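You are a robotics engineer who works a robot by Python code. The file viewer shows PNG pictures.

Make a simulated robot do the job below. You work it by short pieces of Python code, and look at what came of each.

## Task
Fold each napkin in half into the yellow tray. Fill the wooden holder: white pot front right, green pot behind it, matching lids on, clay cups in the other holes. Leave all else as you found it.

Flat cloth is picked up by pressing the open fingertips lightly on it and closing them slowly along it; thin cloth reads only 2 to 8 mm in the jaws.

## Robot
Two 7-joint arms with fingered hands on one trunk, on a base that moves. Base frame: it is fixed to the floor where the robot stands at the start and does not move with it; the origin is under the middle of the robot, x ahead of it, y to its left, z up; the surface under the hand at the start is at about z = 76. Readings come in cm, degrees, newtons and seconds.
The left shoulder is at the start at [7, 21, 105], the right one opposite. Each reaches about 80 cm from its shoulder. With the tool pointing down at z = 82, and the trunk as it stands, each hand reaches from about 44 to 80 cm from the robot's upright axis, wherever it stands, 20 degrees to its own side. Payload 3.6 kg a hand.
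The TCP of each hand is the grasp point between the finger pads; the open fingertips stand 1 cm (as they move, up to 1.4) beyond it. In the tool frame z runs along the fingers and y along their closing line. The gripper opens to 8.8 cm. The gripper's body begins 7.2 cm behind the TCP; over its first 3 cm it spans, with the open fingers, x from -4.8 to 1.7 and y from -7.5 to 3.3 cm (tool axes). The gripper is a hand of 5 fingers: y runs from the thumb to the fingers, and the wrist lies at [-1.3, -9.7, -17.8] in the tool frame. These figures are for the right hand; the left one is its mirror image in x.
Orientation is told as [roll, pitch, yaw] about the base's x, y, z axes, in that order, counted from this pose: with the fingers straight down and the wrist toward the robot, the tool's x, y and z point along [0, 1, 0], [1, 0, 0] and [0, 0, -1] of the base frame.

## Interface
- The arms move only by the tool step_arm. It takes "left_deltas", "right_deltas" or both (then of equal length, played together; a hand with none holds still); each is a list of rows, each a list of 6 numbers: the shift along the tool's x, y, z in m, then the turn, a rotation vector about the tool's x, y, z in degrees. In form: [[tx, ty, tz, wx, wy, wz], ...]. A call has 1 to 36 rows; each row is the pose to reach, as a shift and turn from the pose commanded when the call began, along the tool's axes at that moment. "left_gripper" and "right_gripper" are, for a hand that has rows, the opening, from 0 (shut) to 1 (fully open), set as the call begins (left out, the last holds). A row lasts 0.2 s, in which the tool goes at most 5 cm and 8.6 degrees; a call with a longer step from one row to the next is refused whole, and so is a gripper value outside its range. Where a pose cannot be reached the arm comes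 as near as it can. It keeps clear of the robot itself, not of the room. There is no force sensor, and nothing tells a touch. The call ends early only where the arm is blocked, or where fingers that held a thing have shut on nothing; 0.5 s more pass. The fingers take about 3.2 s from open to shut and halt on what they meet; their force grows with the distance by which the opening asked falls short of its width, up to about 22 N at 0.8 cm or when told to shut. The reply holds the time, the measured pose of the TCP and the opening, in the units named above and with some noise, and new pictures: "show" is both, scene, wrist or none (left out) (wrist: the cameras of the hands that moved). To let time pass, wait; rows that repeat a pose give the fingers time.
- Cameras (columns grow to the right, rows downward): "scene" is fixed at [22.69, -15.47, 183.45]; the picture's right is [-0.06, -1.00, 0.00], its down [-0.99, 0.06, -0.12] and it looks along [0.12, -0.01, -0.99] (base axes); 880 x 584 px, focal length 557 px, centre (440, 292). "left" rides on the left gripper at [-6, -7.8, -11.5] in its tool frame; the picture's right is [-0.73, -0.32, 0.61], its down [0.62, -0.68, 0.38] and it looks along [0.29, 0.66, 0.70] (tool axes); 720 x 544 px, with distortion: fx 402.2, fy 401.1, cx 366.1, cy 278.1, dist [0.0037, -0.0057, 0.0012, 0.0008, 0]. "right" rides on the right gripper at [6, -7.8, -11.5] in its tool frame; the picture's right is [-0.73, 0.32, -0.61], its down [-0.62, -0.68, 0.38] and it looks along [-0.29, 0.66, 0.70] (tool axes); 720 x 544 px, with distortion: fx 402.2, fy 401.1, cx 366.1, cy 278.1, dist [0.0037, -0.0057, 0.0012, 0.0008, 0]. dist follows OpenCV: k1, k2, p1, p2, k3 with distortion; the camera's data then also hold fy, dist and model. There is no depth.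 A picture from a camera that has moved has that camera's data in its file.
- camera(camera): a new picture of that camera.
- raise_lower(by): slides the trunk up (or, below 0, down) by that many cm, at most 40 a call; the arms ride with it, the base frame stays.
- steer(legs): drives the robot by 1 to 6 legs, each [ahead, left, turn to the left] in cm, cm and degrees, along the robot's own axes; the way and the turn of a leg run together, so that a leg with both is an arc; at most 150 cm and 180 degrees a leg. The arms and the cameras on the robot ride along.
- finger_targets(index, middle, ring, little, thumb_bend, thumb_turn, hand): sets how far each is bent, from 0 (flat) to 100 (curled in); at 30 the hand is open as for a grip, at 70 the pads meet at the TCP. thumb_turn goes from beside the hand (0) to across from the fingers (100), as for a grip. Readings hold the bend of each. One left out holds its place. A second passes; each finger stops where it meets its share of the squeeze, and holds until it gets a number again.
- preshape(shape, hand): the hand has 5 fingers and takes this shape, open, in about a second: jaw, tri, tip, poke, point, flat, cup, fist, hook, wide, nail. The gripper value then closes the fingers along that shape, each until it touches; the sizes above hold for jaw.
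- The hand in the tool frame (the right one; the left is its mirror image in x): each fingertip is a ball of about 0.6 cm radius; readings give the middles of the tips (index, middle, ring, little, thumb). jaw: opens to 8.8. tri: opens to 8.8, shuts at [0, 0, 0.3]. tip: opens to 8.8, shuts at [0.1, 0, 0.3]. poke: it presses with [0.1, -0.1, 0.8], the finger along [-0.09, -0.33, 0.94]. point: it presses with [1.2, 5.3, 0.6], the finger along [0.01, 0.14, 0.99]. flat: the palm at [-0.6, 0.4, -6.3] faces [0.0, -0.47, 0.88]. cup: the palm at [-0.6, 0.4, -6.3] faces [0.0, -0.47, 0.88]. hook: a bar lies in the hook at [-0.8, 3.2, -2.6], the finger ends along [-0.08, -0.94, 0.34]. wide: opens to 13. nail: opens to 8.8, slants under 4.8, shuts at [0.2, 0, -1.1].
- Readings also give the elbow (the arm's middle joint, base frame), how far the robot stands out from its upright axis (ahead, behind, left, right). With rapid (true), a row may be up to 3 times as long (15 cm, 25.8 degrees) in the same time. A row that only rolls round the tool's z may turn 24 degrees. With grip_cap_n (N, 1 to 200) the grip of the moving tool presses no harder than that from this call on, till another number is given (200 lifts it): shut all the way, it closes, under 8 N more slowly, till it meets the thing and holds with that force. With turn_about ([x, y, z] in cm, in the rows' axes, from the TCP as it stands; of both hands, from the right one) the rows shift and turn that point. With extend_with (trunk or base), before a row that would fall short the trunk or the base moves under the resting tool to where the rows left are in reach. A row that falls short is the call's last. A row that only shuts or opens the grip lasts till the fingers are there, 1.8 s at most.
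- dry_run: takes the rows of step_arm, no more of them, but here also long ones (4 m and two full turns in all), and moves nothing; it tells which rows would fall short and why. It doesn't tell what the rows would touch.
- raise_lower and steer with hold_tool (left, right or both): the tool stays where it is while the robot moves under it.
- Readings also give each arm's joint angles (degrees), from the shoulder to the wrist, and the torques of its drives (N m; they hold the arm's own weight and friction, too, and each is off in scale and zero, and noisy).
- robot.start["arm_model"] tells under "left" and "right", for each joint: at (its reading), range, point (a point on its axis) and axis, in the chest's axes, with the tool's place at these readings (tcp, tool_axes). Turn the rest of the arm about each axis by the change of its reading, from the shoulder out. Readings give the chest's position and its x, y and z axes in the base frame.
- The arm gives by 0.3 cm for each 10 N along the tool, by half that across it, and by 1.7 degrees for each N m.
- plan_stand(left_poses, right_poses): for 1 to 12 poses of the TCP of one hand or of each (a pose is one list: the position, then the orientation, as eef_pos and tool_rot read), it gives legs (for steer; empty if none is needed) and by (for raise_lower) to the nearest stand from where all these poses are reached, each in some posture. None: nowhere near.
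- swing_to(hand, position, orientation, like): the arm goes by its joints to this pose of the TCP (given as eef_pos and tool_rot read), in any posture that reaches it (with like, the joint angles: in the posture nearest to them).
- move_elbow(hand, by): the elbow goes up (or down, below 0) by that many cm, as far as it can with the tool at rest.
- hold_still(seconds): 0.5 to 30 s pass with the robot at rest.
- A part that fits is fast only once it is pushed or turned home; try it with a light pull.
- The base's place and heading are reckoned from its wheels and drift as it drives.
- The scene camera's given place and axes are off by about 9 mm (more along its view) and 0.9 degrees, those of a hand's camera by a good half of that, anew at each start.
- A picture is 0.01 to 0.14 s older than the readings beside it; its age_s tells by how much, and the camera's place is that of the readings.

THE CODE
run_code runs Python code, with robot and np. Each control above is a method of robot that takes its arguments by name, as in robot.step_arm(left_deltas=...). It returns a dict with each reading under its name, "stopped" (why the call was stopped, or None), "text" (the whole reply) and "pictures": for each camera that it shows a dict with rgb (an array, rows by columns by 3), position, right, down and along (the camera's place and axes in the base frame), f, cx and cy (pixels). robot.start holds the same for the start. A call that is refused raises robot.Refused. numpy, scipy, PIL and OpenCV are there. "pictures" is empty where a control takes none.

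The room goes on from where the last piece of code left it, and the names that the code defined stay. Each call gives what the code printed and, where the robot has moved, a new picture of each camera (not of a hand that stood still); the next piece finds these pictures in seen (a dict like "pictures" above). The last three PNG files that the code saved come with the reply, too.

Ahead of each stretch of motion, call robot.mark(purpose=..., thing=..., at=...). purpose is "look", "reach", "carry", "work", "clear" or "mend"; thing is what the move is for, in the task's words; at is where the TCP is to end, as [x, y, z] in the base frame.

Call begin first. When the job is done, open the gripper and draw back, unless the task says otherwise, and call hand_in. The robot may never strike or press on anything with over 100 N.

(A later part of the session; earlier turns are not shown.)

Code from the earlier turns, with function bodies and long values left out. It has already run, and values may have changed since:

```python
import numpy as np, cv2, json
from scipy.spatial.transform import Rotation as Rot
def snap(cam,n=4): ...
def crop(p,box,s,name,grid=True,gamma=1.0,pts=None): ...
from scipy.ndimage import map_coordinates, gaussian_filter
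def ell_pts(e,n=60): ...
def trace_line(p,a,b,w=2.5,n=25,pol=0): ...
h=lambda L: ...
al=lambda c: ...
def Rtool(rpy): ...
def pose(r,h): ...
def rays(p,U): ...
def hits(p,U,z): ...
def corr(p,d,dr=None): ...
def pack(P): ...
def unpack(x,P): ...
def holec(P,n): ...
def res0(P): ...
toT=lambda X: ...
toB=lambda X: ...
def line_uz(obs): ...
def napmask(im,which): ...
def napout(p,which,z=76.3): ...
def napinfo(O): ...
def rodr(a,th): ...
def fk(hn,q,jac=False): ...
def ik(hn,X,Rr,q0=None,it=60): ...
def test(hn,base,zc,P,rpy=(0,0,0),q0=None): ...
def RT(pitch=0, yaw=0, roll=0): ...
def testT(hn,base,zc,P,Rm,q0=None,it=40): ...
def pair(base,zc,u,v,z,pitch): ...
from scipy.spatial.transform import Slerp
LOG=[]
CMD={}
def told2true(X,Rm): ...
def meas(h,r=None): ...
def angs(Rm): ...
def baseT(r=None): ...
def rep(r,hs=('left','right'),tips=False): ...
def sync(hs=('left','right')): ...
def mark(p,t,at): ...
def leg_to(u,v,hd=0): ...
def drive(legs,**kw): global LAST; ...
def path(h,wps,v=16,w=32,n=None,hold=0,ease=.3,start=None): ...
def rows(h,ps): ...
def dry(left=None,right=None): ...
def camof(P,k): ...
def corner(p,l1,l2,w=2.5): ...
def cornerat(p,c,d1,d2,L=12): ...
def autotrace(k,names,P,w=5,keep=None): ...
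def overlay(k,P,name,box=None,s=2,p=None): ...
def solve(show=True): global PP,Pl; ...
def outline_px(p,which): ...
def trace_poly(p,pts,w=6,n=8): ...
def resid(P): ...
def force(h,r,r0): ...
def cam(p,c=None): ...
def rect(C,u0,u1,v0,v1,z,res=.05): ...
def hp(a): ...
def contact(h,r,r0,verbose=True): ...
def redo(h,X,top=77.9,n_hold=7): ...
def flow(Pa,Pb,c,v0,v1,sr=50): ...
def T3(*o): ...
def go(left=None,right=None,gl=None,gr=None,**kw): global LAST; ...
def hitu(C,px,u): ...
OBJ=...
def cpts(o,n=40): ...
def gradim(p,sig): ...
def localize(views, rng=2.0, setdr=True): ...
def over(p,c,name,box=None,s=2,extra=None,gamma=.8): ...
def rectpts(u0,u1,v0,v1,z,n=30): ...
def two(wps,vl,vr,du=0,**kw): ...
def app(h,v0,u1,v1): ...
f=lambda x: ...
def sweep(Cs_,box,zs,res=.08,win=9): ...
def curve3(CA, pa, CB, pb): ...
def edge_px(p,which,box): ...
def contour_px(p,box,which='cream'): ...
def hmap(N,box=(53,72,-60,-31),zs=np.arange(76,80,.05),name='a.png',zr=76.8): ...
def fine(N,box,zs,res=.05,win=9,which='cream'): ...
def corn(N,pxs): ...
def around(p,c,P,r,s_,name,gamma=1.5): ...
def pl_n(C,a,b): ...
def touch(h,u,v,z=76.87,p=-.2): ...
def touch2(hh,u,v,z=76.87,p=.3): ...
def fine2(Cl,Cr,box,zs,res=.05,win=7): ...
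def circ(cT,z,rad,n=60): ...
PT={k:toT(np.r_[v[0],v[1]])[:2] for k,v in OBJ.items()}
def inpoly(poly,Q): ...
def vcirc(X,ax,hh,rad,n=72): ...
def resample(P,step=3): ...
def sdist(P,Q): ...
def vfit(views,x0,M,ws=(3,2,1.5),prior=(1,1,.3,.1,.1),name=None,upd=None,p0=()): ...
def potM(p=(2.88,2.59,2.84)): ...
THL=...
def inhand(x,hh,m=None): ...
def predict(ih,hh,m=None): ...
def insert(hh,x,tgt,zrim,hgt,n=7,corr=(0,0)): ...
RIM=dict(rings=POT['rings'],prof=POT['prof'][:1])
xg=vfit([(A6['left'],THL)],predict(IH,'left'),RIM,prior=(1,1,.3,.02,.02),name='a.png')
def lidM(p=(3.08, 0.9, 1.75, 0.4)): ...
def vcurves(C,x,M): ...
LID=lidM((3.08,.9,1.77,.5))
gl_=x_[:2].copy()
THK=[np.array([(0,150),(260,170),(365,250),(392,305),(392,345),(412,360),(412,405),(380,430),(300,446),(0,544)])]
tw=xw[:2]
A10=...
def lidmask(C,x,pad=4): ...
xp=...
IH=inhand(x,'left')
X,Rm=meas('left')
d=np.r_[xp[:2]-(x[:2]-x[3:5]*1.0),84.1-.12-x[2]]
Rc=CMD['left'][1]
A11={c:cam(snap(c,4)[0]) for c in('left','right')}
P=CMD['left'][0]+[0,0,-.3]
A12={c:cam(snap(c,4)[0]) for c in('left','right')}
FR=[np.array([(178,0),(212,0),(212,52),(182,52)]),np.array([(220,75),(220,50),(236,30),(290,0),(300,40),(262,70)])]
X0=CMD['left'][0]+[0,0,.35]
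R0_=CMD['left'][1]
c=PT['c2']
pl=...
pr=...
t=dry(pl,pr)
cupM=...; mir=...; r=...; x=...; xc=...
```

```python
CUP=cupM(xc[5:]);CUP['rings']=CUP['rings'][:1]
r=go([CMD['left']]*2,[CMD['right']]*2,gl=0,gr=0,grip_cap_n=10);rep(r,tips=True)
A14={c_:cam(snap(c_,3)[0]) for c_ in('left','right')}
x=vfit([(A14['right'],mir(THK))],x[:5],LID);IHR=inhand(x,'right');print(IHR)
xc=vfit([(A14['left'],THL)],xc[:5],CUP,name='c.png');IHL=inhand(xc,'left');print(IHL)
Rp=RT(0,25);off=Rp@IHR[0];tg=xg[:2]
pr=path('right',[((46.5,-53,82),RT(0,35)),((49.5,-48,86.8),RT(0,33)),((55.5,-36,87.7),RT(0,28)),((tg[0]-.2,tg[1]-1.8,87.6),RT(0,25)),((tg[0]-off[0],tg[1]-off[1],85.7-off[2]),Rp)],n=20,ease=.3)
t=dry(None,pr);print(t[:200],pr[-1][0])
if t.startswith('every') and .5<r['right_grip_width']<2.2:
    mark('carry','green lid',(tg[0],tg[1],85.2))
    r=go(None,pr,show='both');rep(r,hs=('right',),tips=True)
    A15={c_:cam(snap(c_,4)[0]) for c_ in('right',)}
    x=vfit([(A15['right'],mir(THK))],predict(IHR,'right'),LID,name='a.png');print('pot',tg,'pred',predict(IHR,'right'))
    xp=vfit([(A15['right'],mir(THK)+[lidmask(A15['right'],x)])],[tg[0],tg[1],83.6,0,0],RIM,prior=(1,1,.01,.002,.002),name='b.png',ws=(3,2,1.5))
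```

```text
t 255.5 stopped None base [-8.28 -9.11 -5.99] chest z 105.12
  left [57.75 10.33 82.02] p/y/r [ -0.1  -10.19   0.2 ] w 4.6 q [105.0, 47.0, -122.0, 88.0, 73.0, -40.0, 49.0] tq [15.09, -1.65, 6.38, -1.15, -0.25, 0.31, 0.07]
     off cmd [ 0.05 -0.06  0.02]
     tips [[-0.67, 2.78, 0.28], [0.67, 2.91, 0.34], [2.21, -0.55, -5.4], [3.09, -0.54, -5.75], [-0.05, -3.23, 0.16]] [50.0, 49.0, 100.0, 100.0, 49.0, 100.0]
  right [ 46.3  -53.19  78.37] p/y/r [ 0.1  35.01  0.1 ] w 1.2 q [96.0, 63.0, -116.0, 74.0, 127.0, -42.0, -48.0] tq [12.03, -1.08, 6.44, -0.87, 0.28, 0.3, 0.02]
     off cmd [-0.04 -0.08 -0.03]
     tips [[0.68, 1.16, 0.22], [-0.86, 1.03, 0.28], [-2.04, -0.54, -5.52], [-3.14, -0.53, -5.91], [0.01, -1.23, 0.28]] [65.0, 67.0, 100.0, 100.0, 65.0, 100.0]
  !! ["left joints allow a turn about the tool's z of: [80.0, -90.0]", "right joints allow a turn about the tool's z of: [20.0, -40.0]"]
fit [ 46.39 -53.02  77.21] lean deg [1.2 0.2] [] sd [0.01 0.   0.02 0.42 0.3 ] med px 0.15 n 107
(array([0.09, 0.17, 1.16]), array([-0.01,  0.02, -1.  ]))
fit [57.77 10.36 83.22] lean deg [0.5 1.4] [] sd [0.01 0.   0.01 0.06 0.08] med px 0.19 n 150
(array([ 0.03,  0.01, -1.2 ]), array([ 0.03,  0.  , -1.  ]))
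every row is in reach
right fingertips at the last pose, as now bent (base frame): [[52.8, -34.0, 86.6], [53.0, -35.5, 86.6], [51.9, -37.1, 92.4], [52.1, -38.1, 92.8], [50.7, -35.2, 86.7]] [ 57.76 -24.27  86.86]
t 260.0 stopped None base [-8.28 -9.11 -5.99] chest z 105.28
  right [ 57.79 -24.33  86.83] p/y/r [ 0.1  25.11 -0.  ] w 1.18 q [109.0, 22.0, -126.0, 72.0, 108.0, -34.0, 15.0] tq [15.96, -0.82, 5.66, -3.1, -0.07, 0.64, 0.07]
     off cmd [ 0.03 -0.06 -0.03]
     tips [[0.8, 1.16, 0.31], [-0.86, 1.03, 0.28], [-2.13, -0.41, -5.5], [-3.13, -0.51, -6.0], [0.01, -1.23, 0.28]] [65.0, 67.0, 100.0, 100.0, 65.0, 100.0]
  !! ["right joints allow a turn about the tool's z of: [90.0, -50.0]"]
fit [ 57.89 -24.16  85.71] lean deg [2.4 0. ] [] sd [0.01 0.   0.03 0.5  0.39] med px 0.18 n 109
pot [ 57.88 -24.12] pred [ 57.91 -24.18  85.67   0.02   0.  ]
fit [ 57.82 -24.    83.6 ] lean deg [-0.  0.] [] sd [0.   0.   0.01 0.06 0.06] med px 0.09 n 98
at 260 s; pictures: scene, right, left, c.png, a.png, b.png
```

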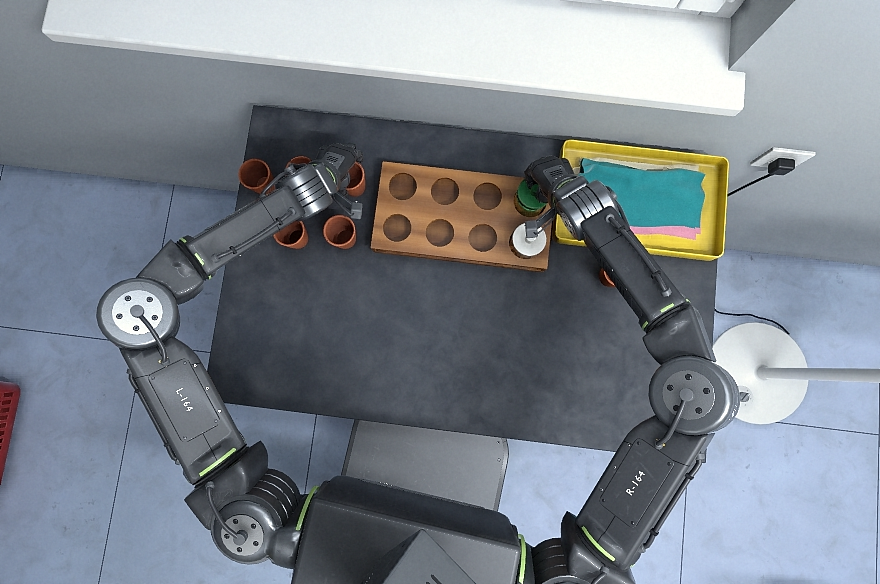

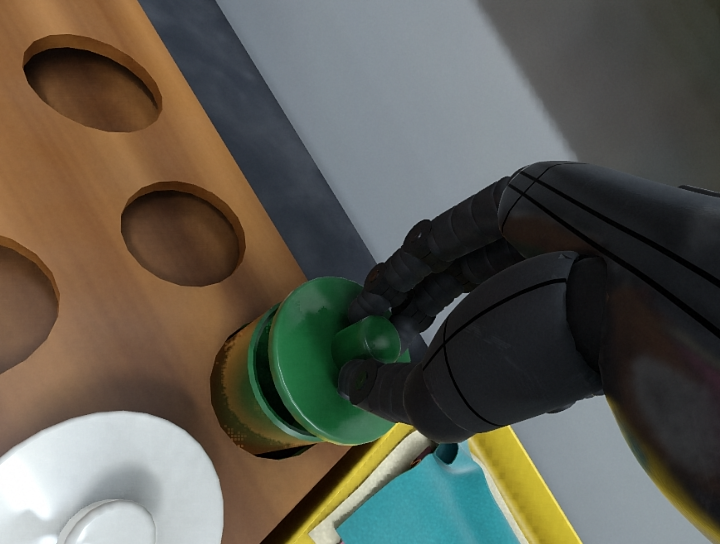

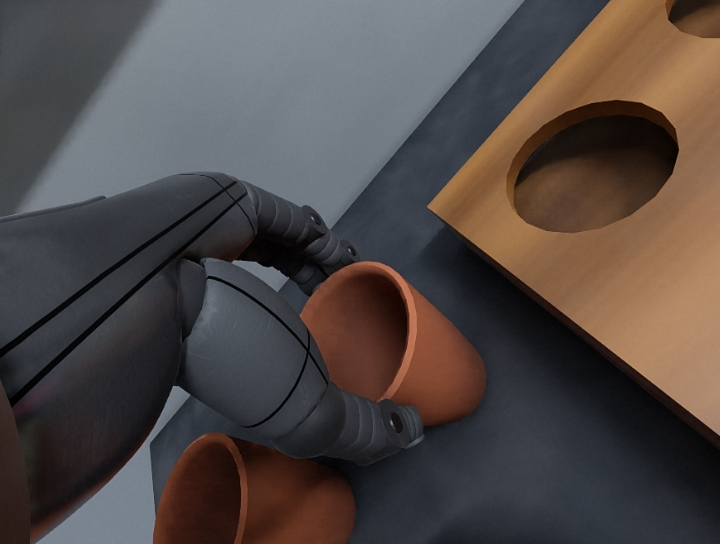

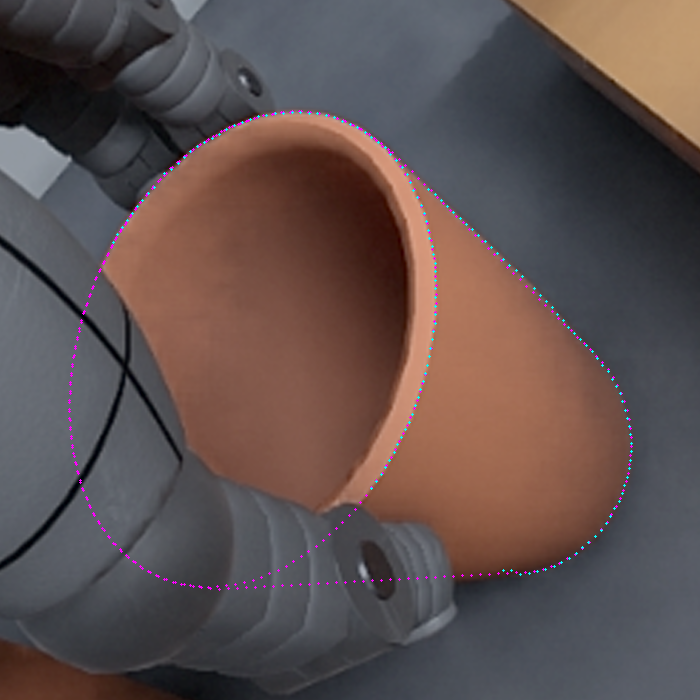

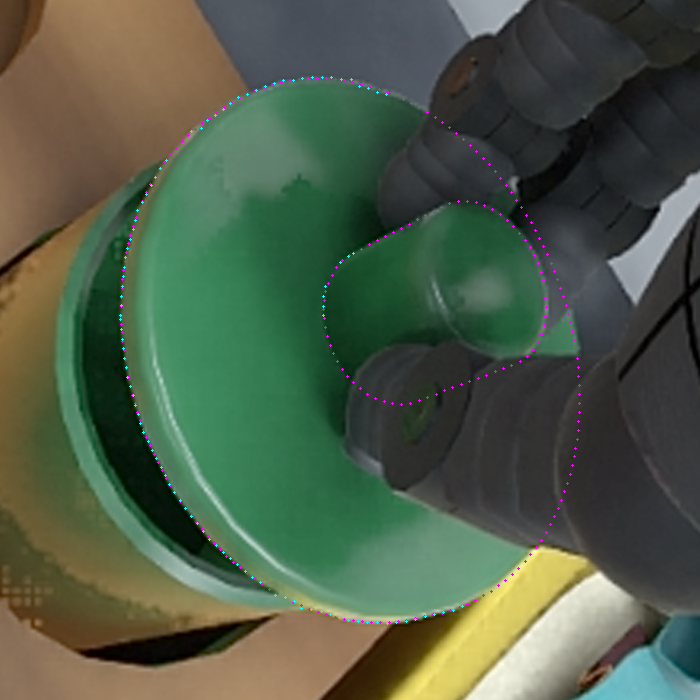

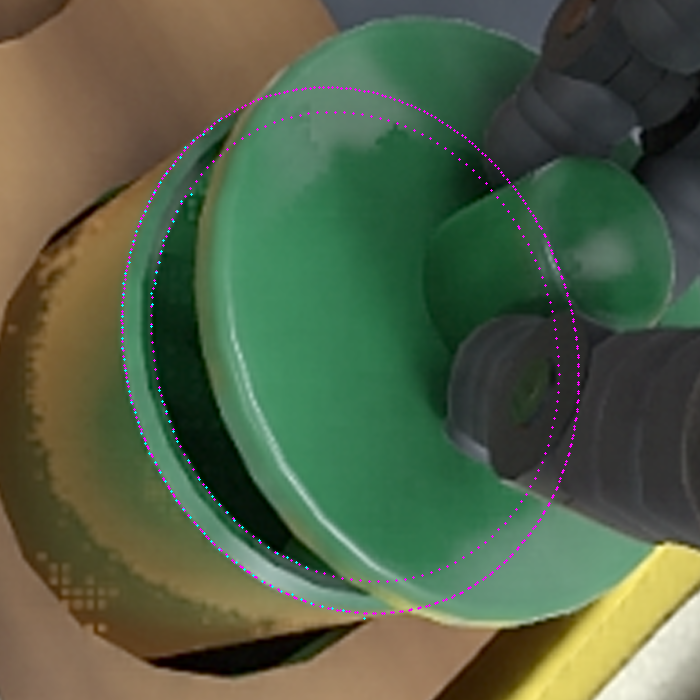

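```python
IHR=inhand(x,'right');X,Rm=meas('right')
Rd=Rot.from_euler('y',-1.4,degrees=True).as_matrix();Rc=Rd@CMD['right'][1]
lidpt=x[:3]-np.r_[x[3:5]*1.0,1.0]*np.array([.7,.7,0])
newpt=X+Rd@(lidpt-X)
d=np.r_[xp[:2]-newpt[:2],83.98-.28-newpt[2]];P=np.r_[CMD['right'][0][:2],X[2]]+d;print(d,P)
pr=path('right',[((P[0],P[1],CMD['right'][0][2]-.4),Rc),(P,Rc)],n=8)
mark('work','green lid',P)
r=go(None,pr,show='wrist');rep(r,hs=('right',),tips=True)
A16={c_:cam(snap(c_,4)[0]) for c_ in('right',)}
x2=vfit([(A16['right'],mir(THK))],predict(IHR,'right'),LID,name='a.png');print('pred',predict(IHR,'right'))
```

```text
[-0.07  0.16 -2.01] [ 57.69 -24.11  84.82]
t 261.7 stopped None base [-8.28 -9.11 -5.99] chest z 105.19
  right [ 57.71 -24.1   85.09] p/y/r [ 1.5  25.11 -0.5 ] w 1.12 q [107.0, 23.0, -125.0, 74.0, 101.0, -32.0, 20.0] tq [13.63, -1.14, 4.63, -2.08, -0.03, 0.33, -0.02]
     off cmd [0.03 0.01 0.27]
     tips [[0.66, 1.2, 0.27], [-0.86, 1.03, 0.28], [-2.13, -0.41, -5.5], [-3.13, -0.51, -6.0], [0.01, -1.23, 0.28]] [65.0, 67.0, 100.0, 100.0, 65.0, 100.0]
  !! ["right joints allow a turn about the tool's z of: [100.0, -50.0]"]
fit [ 57.85 -23.96  83.97] lean deg [1.7 0.2] [] sd [0.01 0.   0.02 0.38 0.46] med px 0.19 n 93
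pred [ 57.84 -23.93  83.98   0.02  -0.  ]
at 262 s; pictures: scene, right, a.png
```

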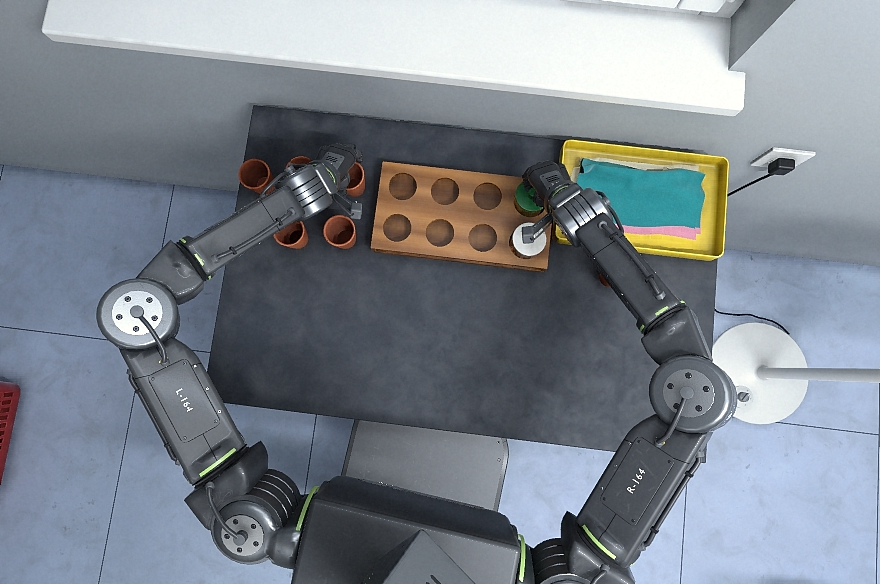

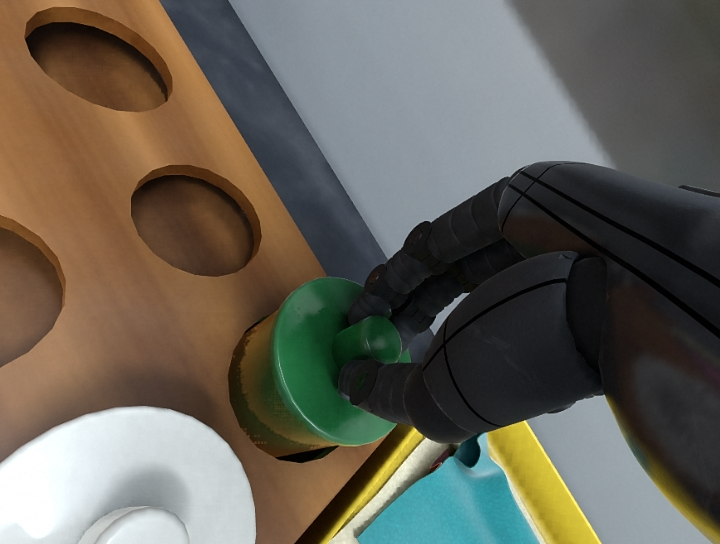

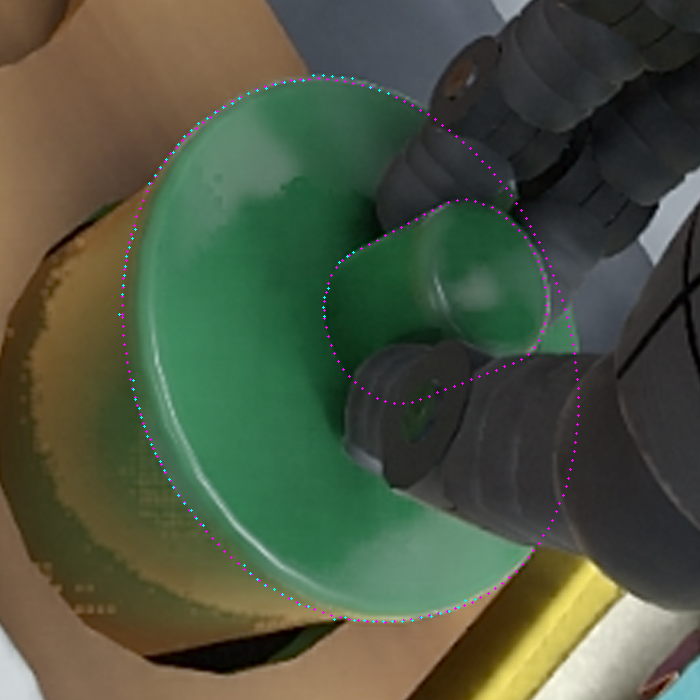

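```python
def hoverpose(ih,tgt,yaw,zrim=88.5):
    Rp=RT(0,yaw);ax=Rp@ih[1];rv=np.cross(ax,[0,0,1.]);Rp=Rot.from_rotvec(rv).as_matrix()@Rp
    return np.r_[tgt,zrim]-Rp@ih[0],Rp
def carry(hh,ih,tgt,yaw,y0,n,zc=88.3):
    X0=CMD[hh][0];P,Rp=hoverpose(ih,tgt,yaw);d=P[:2]-X0[:2];e=d/np.linalg.norm(d)
    return path(hh,[((*(X0[:2]+.15*e),X0[2]+3),RT(0,y0)),((*(X0[:2]+2.2*e),zc-.5),RT(0,y0+.1*(yaw-y0))),((*(X0[:2]+.5*d),zc+.3),RT(0,(y0+yaw)/2)),((*(P[:2]-2*e),zc-.1),Rp),(P,Rp)],n=n,ease=.3)
def tocup(hh,c,yaw,n,via=(),zup=None,hold=3,zt=88.6):
    X0=CMD[hh][0].copy();R0_=CMD[hh][1];X0[2]=meas(hh)[0][2]+.05;d=c-X0[:2];e=d/np.linalg.norm(d);Rt=RT(0,yaw)
    Rmid=Slerp([0,1],Rot.from_matrix(np.array([R0_,Rt])))(.5).as_matrix()
    w_=[((X0[0],X0[1],zup or X0[2]+3),R0_)]+(list(via) or [((*(X0[:2]+2.5*e),zt-.2),R0_),((*(X0[:2]+.5*d),zt+.3),Rmid)])+[((*(c-1.5*e),87.4),Rt),((c[0],c[1],85),Rt),((c[0],c[1],82.0),Rt)]
    return [(X0,R0_)]*hold+path(hh,w_,n=n,ease=.25,start=(X0,R0_))
c=PT['c5']
pr=tocup('right',c,25,19,via=[((56.5,-29,89),RT(0,25)),((50.5,-37,89),RT(0,25))],hold=2,zup=87.3)
pl=[CMD['left']]*3+carry('left',IHL,PT['hB2'],-25,-10,18)
print([np.round(p,1).tolist() for p,q in pr]);print([np.round(p,1).tolist() for p,q in pl])
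t=dry(pl,pr);print(t[:200])
```

```text
[[57.7, -24.1, 85.1], [57.7, -24.1, 85.1], [57.7, -24.1, 85.4], [57.7, -24.1, 86.2], [57.7, -24.1, 87.2], [57.6, -24.6, 87.9], [57.2, -26.6, 88.7], [56.6, -28.9, 89.0], [55.8, -30.6, 89.0], [54.7, -32.3, 89.0], [53.4, -33.9, 89.0], [52.0, -35.4, 89.0], [50.6, -36.9, 89.0], [49.1, -38.2, 88.7], [47.5, -39.5, 88.0], [46.5, -40.6, 87.0], [45.9, -41.4, 85.3], [45.9, -41.5, 83.9], [45.9, -41.5, 82.9], [45.9, -41.5, 82.2], [45.9, -41.5, 82.0]]
[[57.7, 10.4, 82.0], [57.7, 10.4, 82.0], [57.7, 10.4, 82.0], [57.7, 10.4, 82.3], [57.7, 10.4, 83.0], [57.7, 10.3, 84.1], [57.7, 10.1, 85.6], [57.7, 8.8, 87.5], [57.7, 6.9, 88.0], [57.7, 4.6, 88.3], [57.7, 2.0, 88.5], [57.8, -0.7, 88.6], [57.8, -3.2, 88.6], [57.8, -5.7, 88.6], [57.8, -8.2, 88.5], [57.8, -10.6, 88.4], [57.8, -12.6, 88.3], [57.8, -14.1, 88.2], [57.8, -15.2, 87.8], [57.8, -15.8, 87.4], [57.8, -16.0, 87.3]]
every row is in reach
left fingertips at the last pose, as now bent (base frame): [[55.4, -29.0, 87.0], [56.3, -27.9, 87.0], [54.3, -25.0, 92.9], [54.8, -24.1, 93.3], [50.9, -25.0, 87.1]]
right finger
at 262 s; pictures: scene
```

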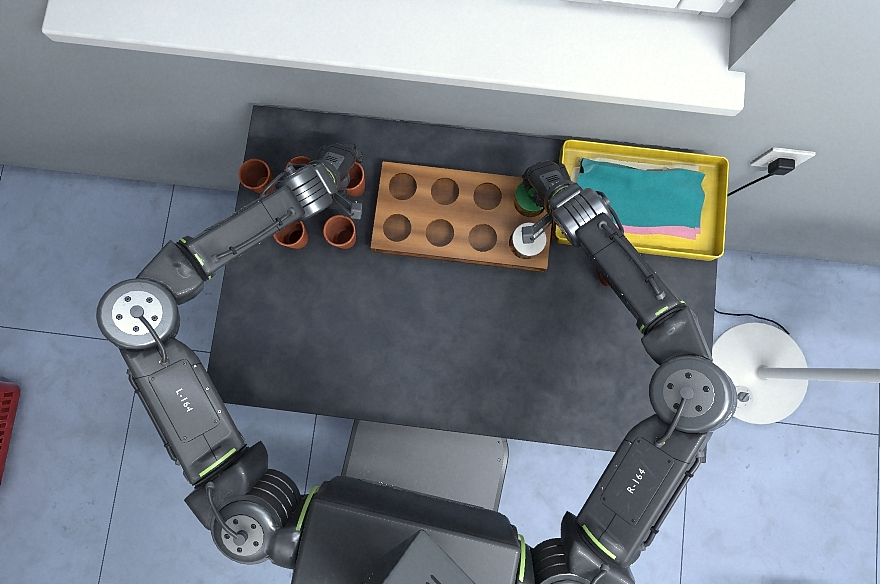

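```python
mark('carry','clay cup',(*PT['hB2'],83.2))
r=go(pl,pr,gr=.88,show='both');rep(r,tips=True)
B1={c_:cam(snap(c_,4)[0]) for c_ in('left','right')}
def holefit(C,nm,ex):
    M=dict(rings=[],prof=[(0,OBJ[nm][2])]);return vfit([(C,ex)],[*PT[nm],80.17,0,0],M,prior=(.3,.3,.005,.001,.001),ws=(3,2,1.5))
def vmask(C,x,M,pad=4):
    P=vcurves(C,x,M)[-1];c=P.mean(0);D=P-c;return P+D/np.linalg.norm(D,axis=1)[:,None]*pad
xl=vfit([(B1['left'],THL)],predict(IHL,'left'),CUP,name='a.png',ws=(5,3,1.5));print('pred',predict(IHL,'left'),'hole',PT['hB2'])
xh=holefit(B1['left'],'hB2',THL+[vmask(B1['left'],xl,CUP)])
xr=vfit([(B1['right'],mir(THL))],[*PT['c5'],83.17,0,0],CUP,name='b.png')
```

```text
t 267.4 stopped None base [-8.28 -9.11 -5.99] chest z 105.17
  left [ 57.87 -16.1   87.3 ] p/y/r [ -0.   -25.09   1.7 ] w 4.58 q [104.0, 12.0, -114.0, 69.0, 82.0, -48.0, 46.0] tq [18.09, 1.24, 5.62, -1.8, -0.29, 0.34, 0.05]
     off cmd [ 0.03 -0.15 -0.  ]
     tips [[-0.7, 2.89, 0.34], [0.67, 2.91, 0.34], [2.17, -0.39, -5.46], [3.09, -0.39, -5.94], [-0.05, -3.17, 0.27]] [50.0, 49.0, 100.0, 100.0, 50.0, 100.0]
  right [ 45.85 -41.55  82.01] p/y/r [ 0.2  25.11 -0.1 ] w 7.77 q [108.0, 60.0, -123.0, 99.0, 90.0, -35.0, 8.0] tq [11.09, -2.65, 6.46, -0.47, -0.05, 0.58, 0.04]
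     off cmd [-0.03 -0.09  0.01]
     tips [[0.82, 4.48, 0.32], [-0.77, 4.31, 0.27], [-2.09, -0.59, -4.63], [-3.09, -0.72, -5.22], [-0.08, -4.55, 0.22]] [34.0, 35.0, 95.0, 96.0, 35.0, 98.0]
  !! ["left joints allow a turn about the tool's z of: [60.0, -70.0]", "right joints allow a turn about the tool's z of: [120.0, -70.0]"]
fit [ 57.91 -16.13  88.52] lean deg [0.4 0.2] [] sd [0.01 0.   0.01 0.05 0.08] med px 0.2 n 154
pred [ 57.87 -16.11  88.5    0.    -0.  ] hole [ 57.84 -15.96]
fit [ 57.85 -16.01  80.17] lean deg [-0.  0.] [] sd [0.   0.01 0.   0.03 0.03] med px 0.17 n 66
fit [ 45.89 -41.4   83.14] lean deg [ 0.  -0.1] [] sd [0.01 0.   0.01 0.05 0.08] med px 0.19 n 157
at 267 s; pictures: scene, right, left, a.png, b.png
```

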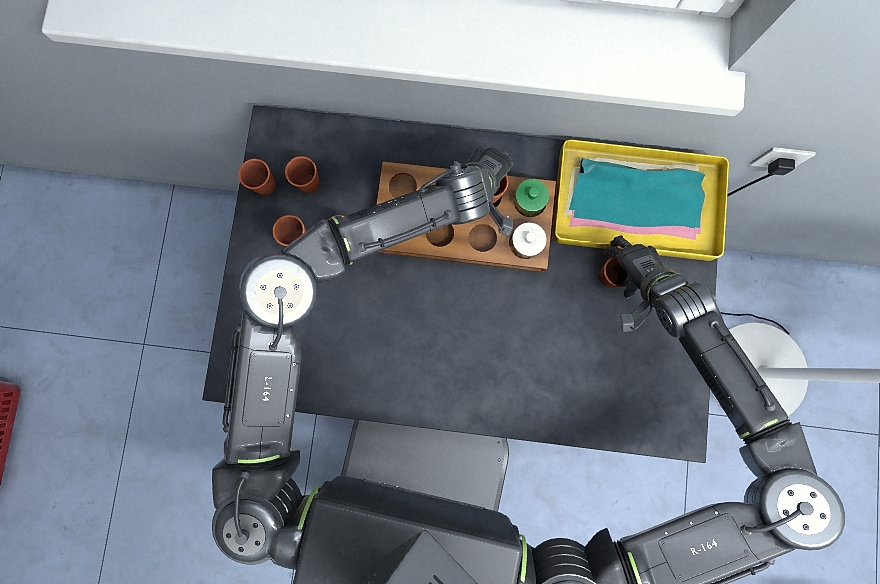

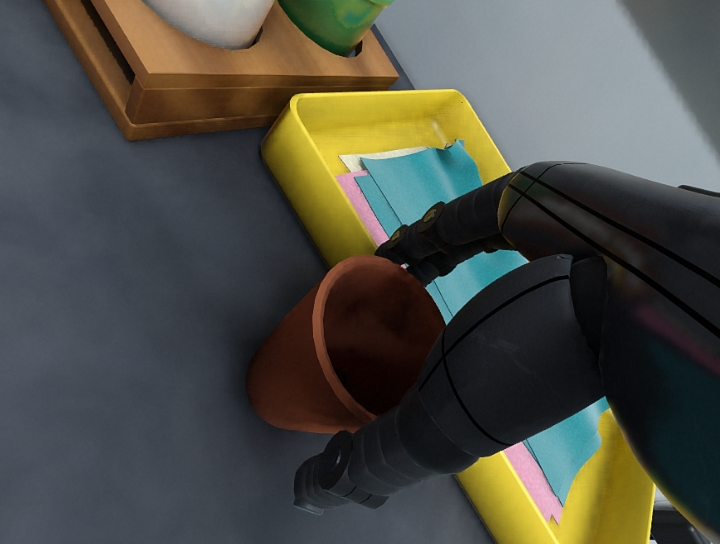

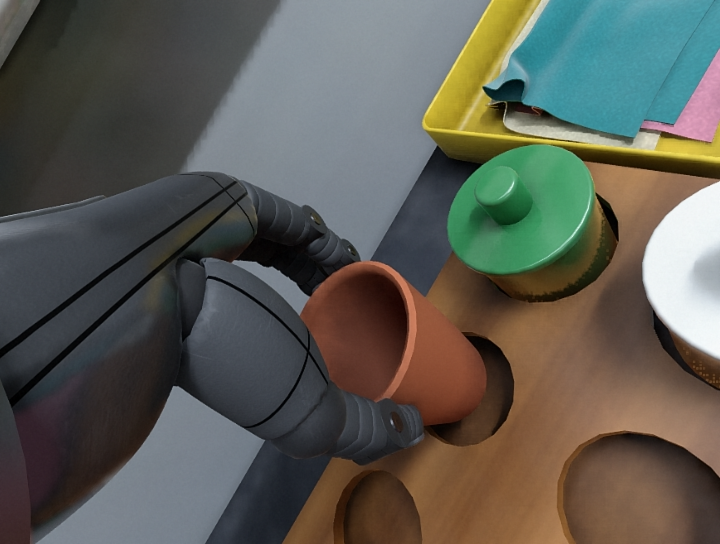

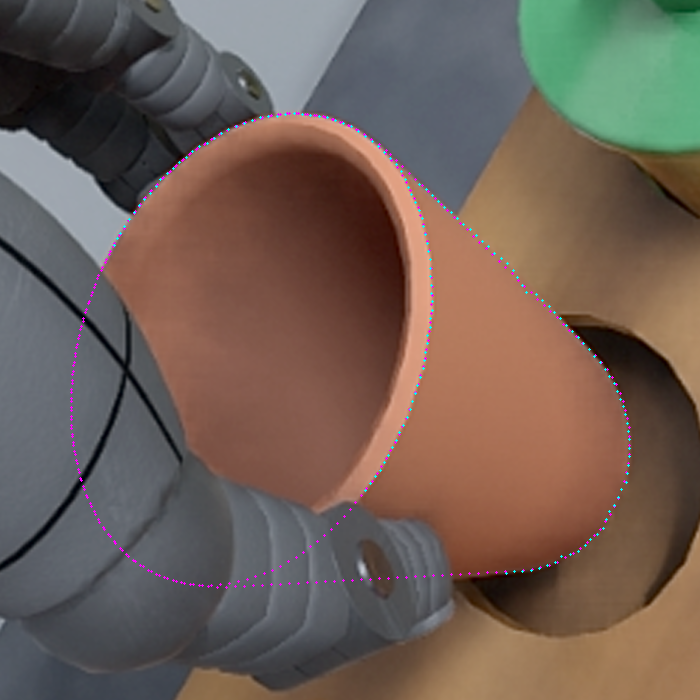

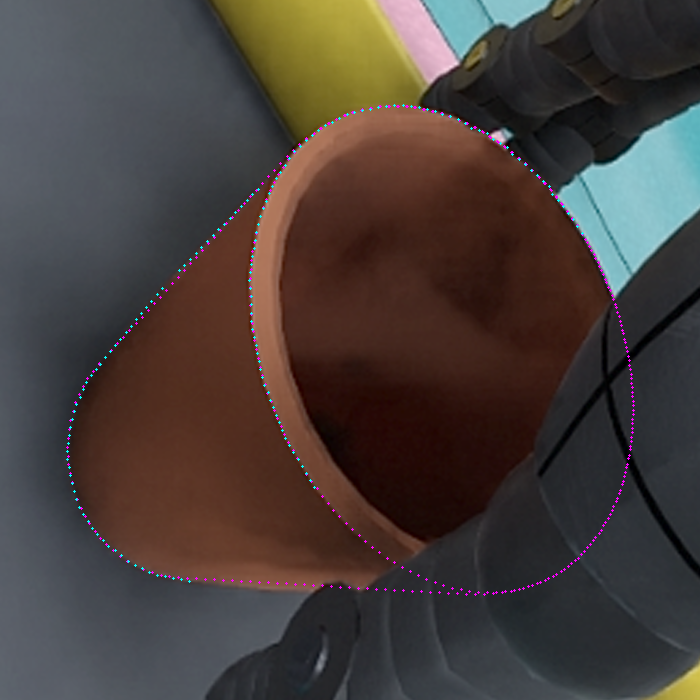

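```python
IHL=inhand(xl,'left')
pl=insert('left',xl,xh[:2],84.33,7.2,n=7)
r=go(pl,[CMD['right']]*7,gr=0,grip_cap_n=10,show='both');rep(r,tips=True)
B2={c_:cam(snap(c_,3)[0]) for c_ in('left','right')}
CRIM=dict(rings=[],prof=CUP['prof'][:2])
x2=vfit([(B2['left'],THL)],predict(IHL,'left'),dict(rings=CUP['rings'],prof=CUP['prof']),name='a.png',prior=(1,1,.3,.02,.02));print('pred',predict(IHL,'left'))
xr=vfit([(B2['right'],mir(THL))],xr[:5],CUP,name='b.png');IHR=inhand(xr,'right');print(IHR)
```

```text
t 269.5 stopped None base [-8.28 -9.11 -5.99] chest z 105.17
  left [ 57.84 -16.02  83.17] p/y/r [ -0.   -25.09   1.7 ] w 4.58 q [100.0, 11.0, -115.0, 69.0, 78.0, -45.0, 49.0] tq [17.97, 0.78, 5.56, -1.55, -0.28, 0.31, 0.05]
     off cmd [ 0.03 -0.21  0.06]
     tips [[-0.7, 2.89, 0.34], [0.67, 2.91, 0.34], [2.17, -0.39, -5.46], [3.09, -0.39, -5.94], [-0.05, -3.17, 0.27]] [50.0, 49.0, 100.0, 100.0, 50.0, 100.0]
  right [ 45.84 -41.53  81.98] p/y/r [ 0.1  25.11 -0.1 ] w 4.85 q [108.0, 60.0, -123.0, 99.0, 90.0, -34.0, 8.0] tq [11.78, -2.09, 6.74, -0.72, 0.05, 0.46, 0.01]
     off cmd [-0.05 -0.07 -0.02]
     tips [[0.7, 2.89, 0.37], [-0.78, 2.81, 0.3], [-2.08, -0.57, -4.85], [-3.02, -0.72, -5.33], [0.0, -3.19, 0.27]] [48.0, 50.0, 96.0, 97.0, 47.0, 100.0]
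  !! ["left joints allow a turn about the tool's z of: [60.0, -70.0]", "right joints allow a turn about the tool's z of: [120.0, -70.0]"]
fit [ 57.87 -16.04  84.41] lean deg [0.5 0.5] [] sd [0.02 0.   0.02 0.11 0.12] med px 0.18 n 117
pred [ 57.88 -16.06  84.39   0.01   0.  ]
fit [ 45.87 -41.38  83.17] lean deg [0.1 0. ] [] sd [0.01 0.   0.01 0.05 0.07] med px 0.19 n 154
(array([ 0.12,  0.09, -1.19]), array([-0.,  0., -1.]))
at 269 s; pictures: scene, right, left, a.png, b.png
```

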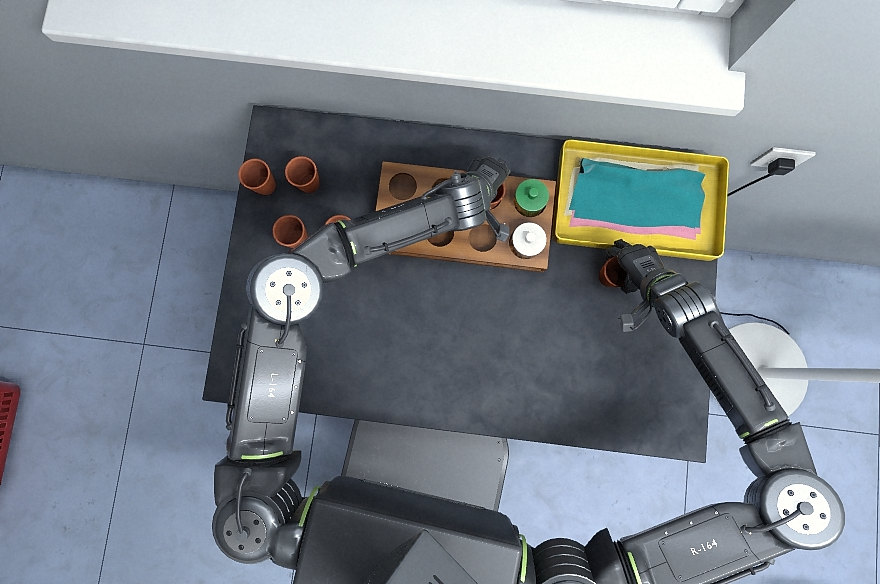

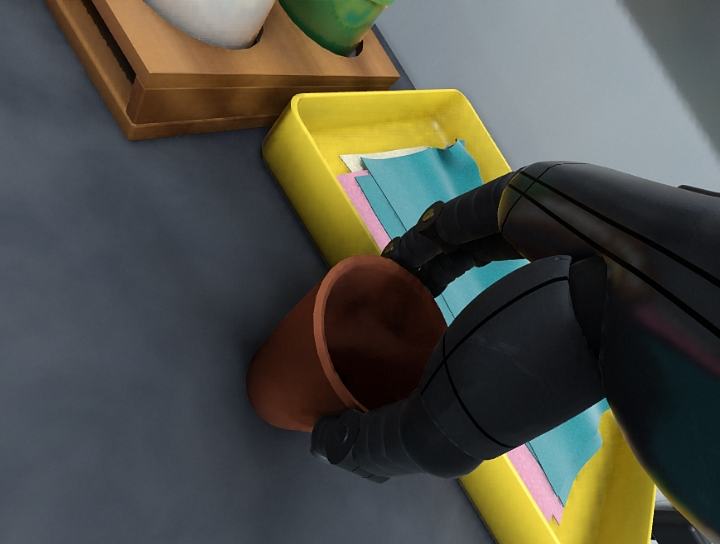

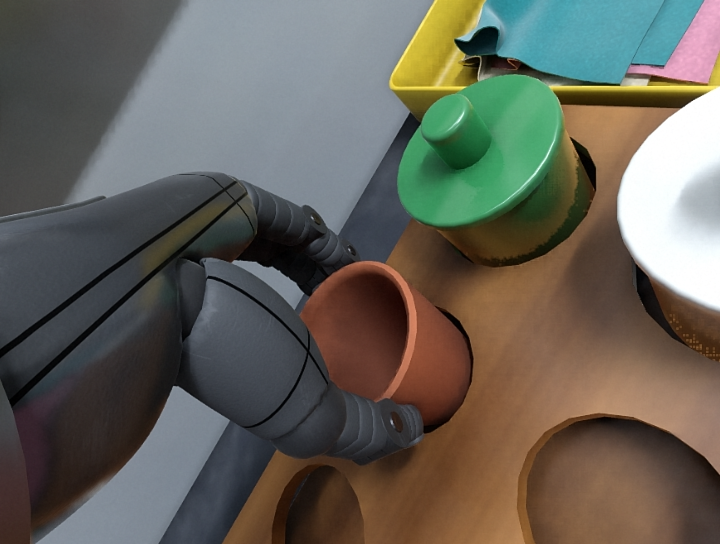

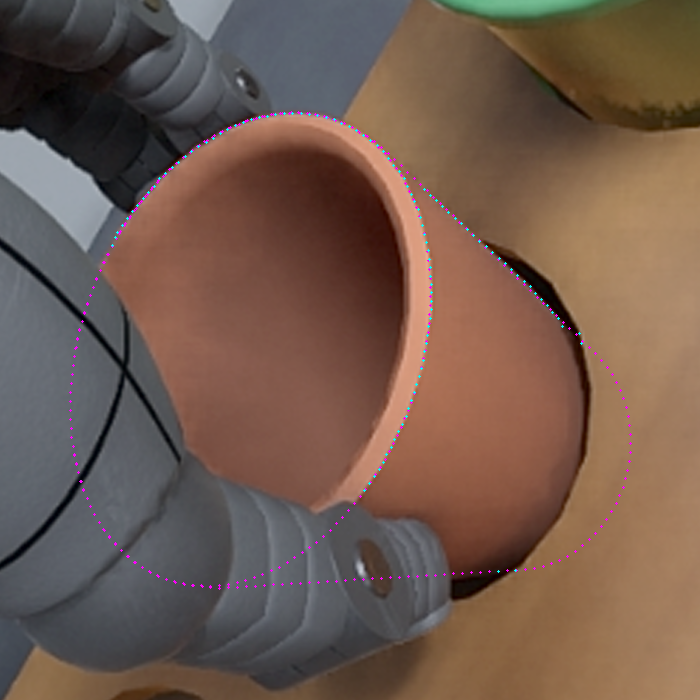

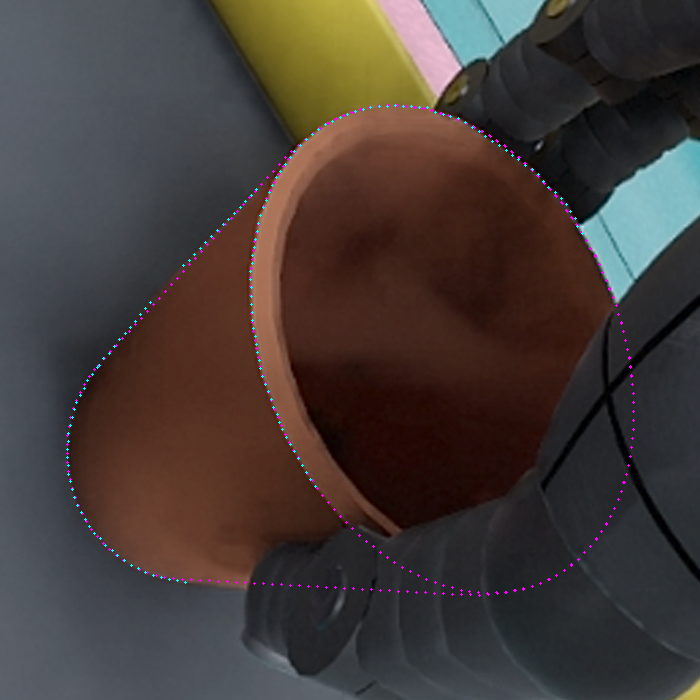

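```python
pl=tocup('left',PT['c1'],-5,20,hold=3)
P,Rp=hoverpose(IHR,PT['hF2'],45);X0=CMD['right'][0]
pr=[CMD['right']]*3+path('right',[((X0[0]-.2,X0[1]+.2,85),RT(0,25)),((44,-37.5,87.8),RT(0,28)),((41.8,-26.5,88.6),RT(0,36)),((43.5,-19.3,88.6),RT(0,42)),((P[0]-1.8,P[1]-.4,88.2),Rp),(P,Rp)],n=20,ease=.3)
t=dry(pl,pr);print(t[:200])
if t.startswith('every'):
    mark('carry','clay cup',(*PT['hF2'],83.2))
    r=go(pl,pr,gl=.88,show='both');rep(r,tips=True)
    B3={c_:cam(snap(c_,4)[0]) for c_ in('left','right')}
    xr=vfit([(B3['right'],mir(THL))],predict(IHR,'right'),CUP,name='a.png',ws=(5,3,1.5));print('pred',predict(IHR,'right'),'hole',PT['hF2'])
    xh=holefit(B3['right'],'hF2',mir(THL)+[vmask(B3['right'],xr,CUP)])
    xl=vfit([(B3['left'],THL)],[*PT['c1'],83.17,0,0],CUP,name='b.png')
```

```text
every row is in reach
left fingertips at the last pose, as now bent (base frame): [[62.1, 6.6, 81.7], [62.5, 8.0, 81.7], [59.7, 10.3, 87.5], [59.8, 11.2, 87.9], [56.5, 8.9, 81.8]]
right fingertips at 
t 275.3 stopped None base [-8.28 -9.11 -5.99] chest z 105.16
  left [57.39 19.36 82.01] p/y/r [ 0.1  -4.99  0.1 ] w 7.71 q [106.0, 57.0, -122.0, 87.0, 75.0, -40.0, 41.0] tq [14.03, -1.31, 6.08, -0.59, -0.22, 0.31, 0.07]
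     off cmd [ 0.04 -0.07  0.01]
     tips [[-0.85, 4.42, 0.35], [0.63, 4.51, 0.42], [2.09, -0.61, -4.69], [3.13, -0.66, -5.36], [-0.03, -4.54, 0.35]] [35.0, 35.0, 95.0, 97.0, 35.0, 98.0]
  right [ 49.67 -16.26  87.34] p/y/r [ 0.2  45.01 -0.3 ] w 4.45 q [105.0, 27.0, -112.0, 90.0, 96.0, -39.0, 13.0] tq [14.6, 0.29, 7.16, -1.42, 0.05, 0.54, -0.02]
     off cmd [-0.01 -0.12  0.03]
     tips [[0.75, 2.76, 0.34], [-0.82, 2.61, 0.26], [-2.23, -0.36, -5.57], [-3.13, -0.51, -5.88], [0.11, -3.06, 0.34]] [49.0, 52.0, 100.0, 100.0, 49.0, 100.0]
  !! ["left joints allow a turn about the tool's z of: [80.0, -90.0]", "right joints allow a turn about the tool's z of: [120.0, -60.0]"]
fit [ 49.72 -16.08  88.53] lean deg [1.4 1.1] [] sd [0.01 0.01 0.01 0.06 0.11] med px 0.24 n 115
pred [ 49.64 -16.11  88.53  -0.     0.  ] hole [ 49.65 -15.99]
fit [ 49.63 -15.99  80.17] lean deg [-0. -0.] [] sd [0.   0.   0.   0.03 0.03] med px 0.2 n 72
fit [57.36 19.44 83.16] lean deg [-0. -0.] [] sd [0.01 0.   0.01 0.07 0.08] med px 0.18 n 145
at 275 s; pictures: scene, right, left, a.png, b.png
```

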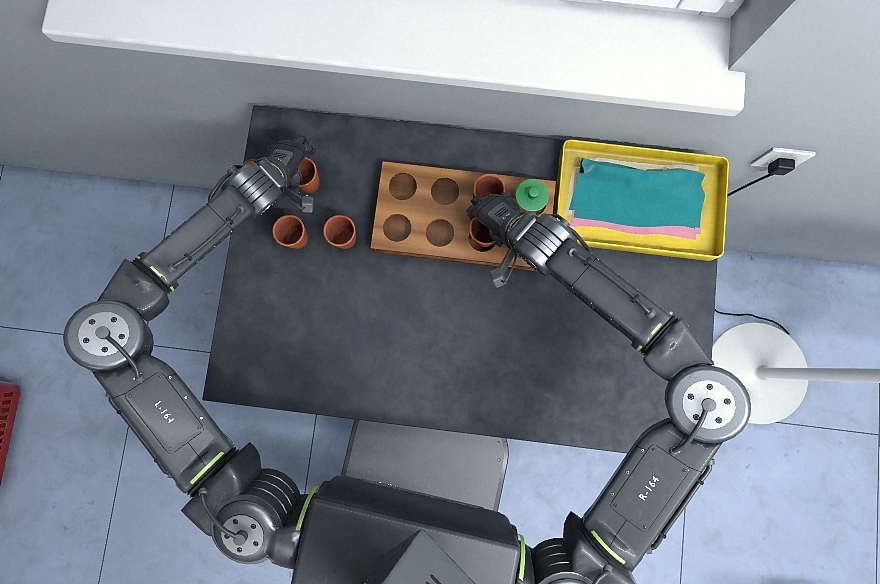

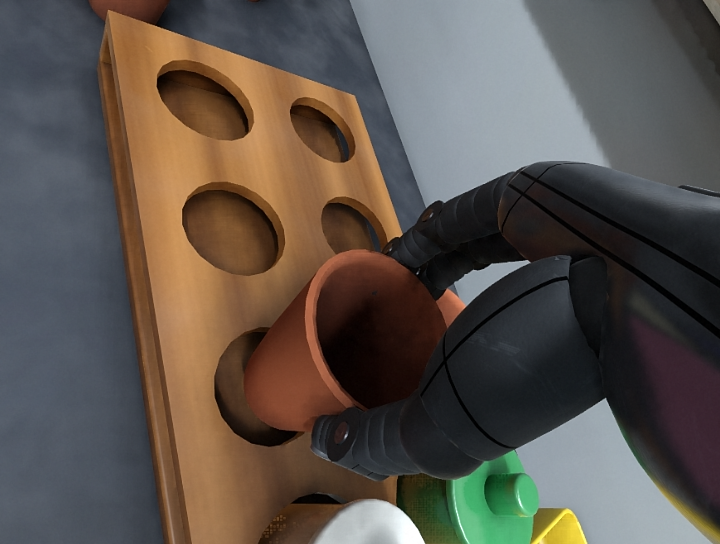

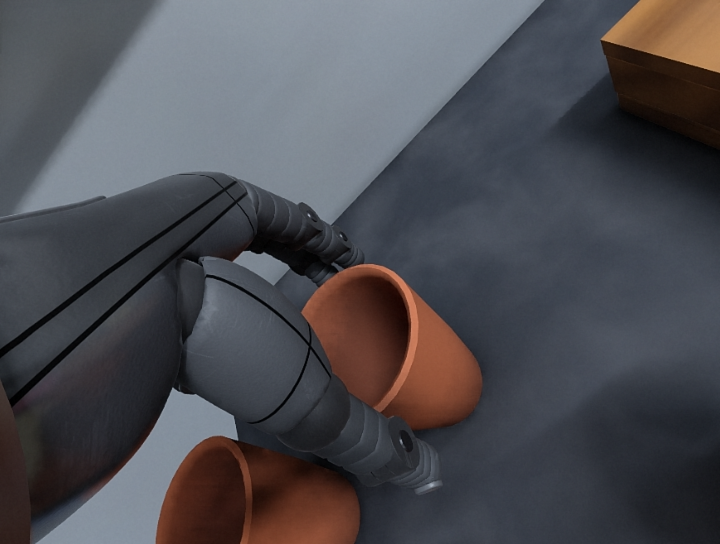

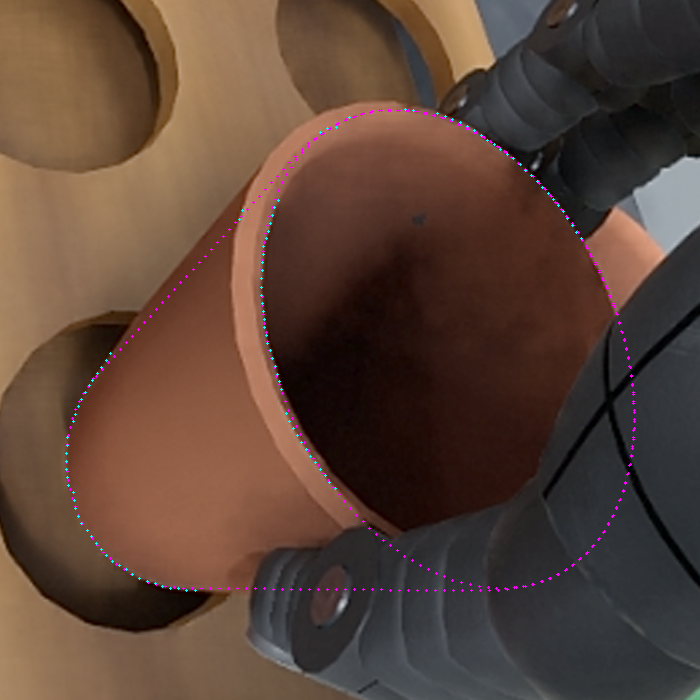

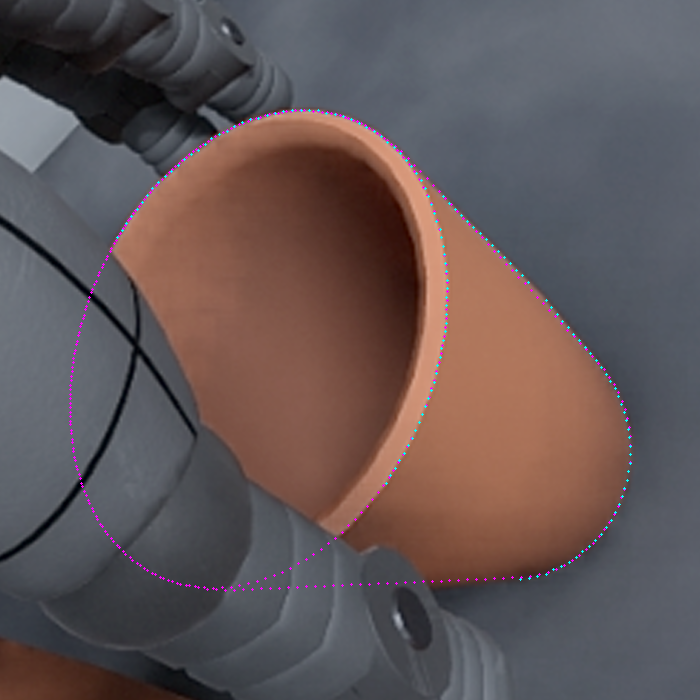

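```python
import io,contextlib
def vscore(C,x,M,ex):
    G=gradim(C,1.0);cv=vcurves(C,x,M);t=[]
    for j,P in enumerate(cv):
        Q,Nn=resample(P,2);m=(Q[:,0]>2)&(Q[:,0]<717)&(Q[:,1]>2)&(Q[:,1]<541)
        for poly in ex: m&=~inpoly(poly,Q)
        if j==len(cv)-1: m&=abs(sdist(cv[0],Q))>4
        t.append(np.sqrt(map_coordinates(G,[Q[m,1],Q[m,0]],order=1)+1e-9))
    return np.concatenate(t).mean()
def vfit2(C,ex,x0,M,name=None):
    best=None
    for a,b in[(0,0),(.2,0),(-.2,0),(0,.2),(0,-.2)]:
        xs=np.array(x0)+[a,b,0,a/5,b/5]
        with contextlib.redirect_stdout(io.StringIO()): y=vfit([(C,ex)],xs,M,ws=(3,1.5))
        sc=vscore(C,y,M,ex)
        if best is None or sc>best[0]: best=(sc,y)
    return vfit([(C,ex)],best[1],M,ws=(1.5,),name=name)
xr=vfit2(B3['right'],mir(THL),predict(IHR,'right'),CUP,name='a.png')
```

```text
fit [ 49.4  -15.99  88.6 ] lean deg [-1.   1.7] [] sd [0.01 0.01 0.01 0.05 0.09] med px 0.16 n 155
at 275 s; pictures: a.png
```

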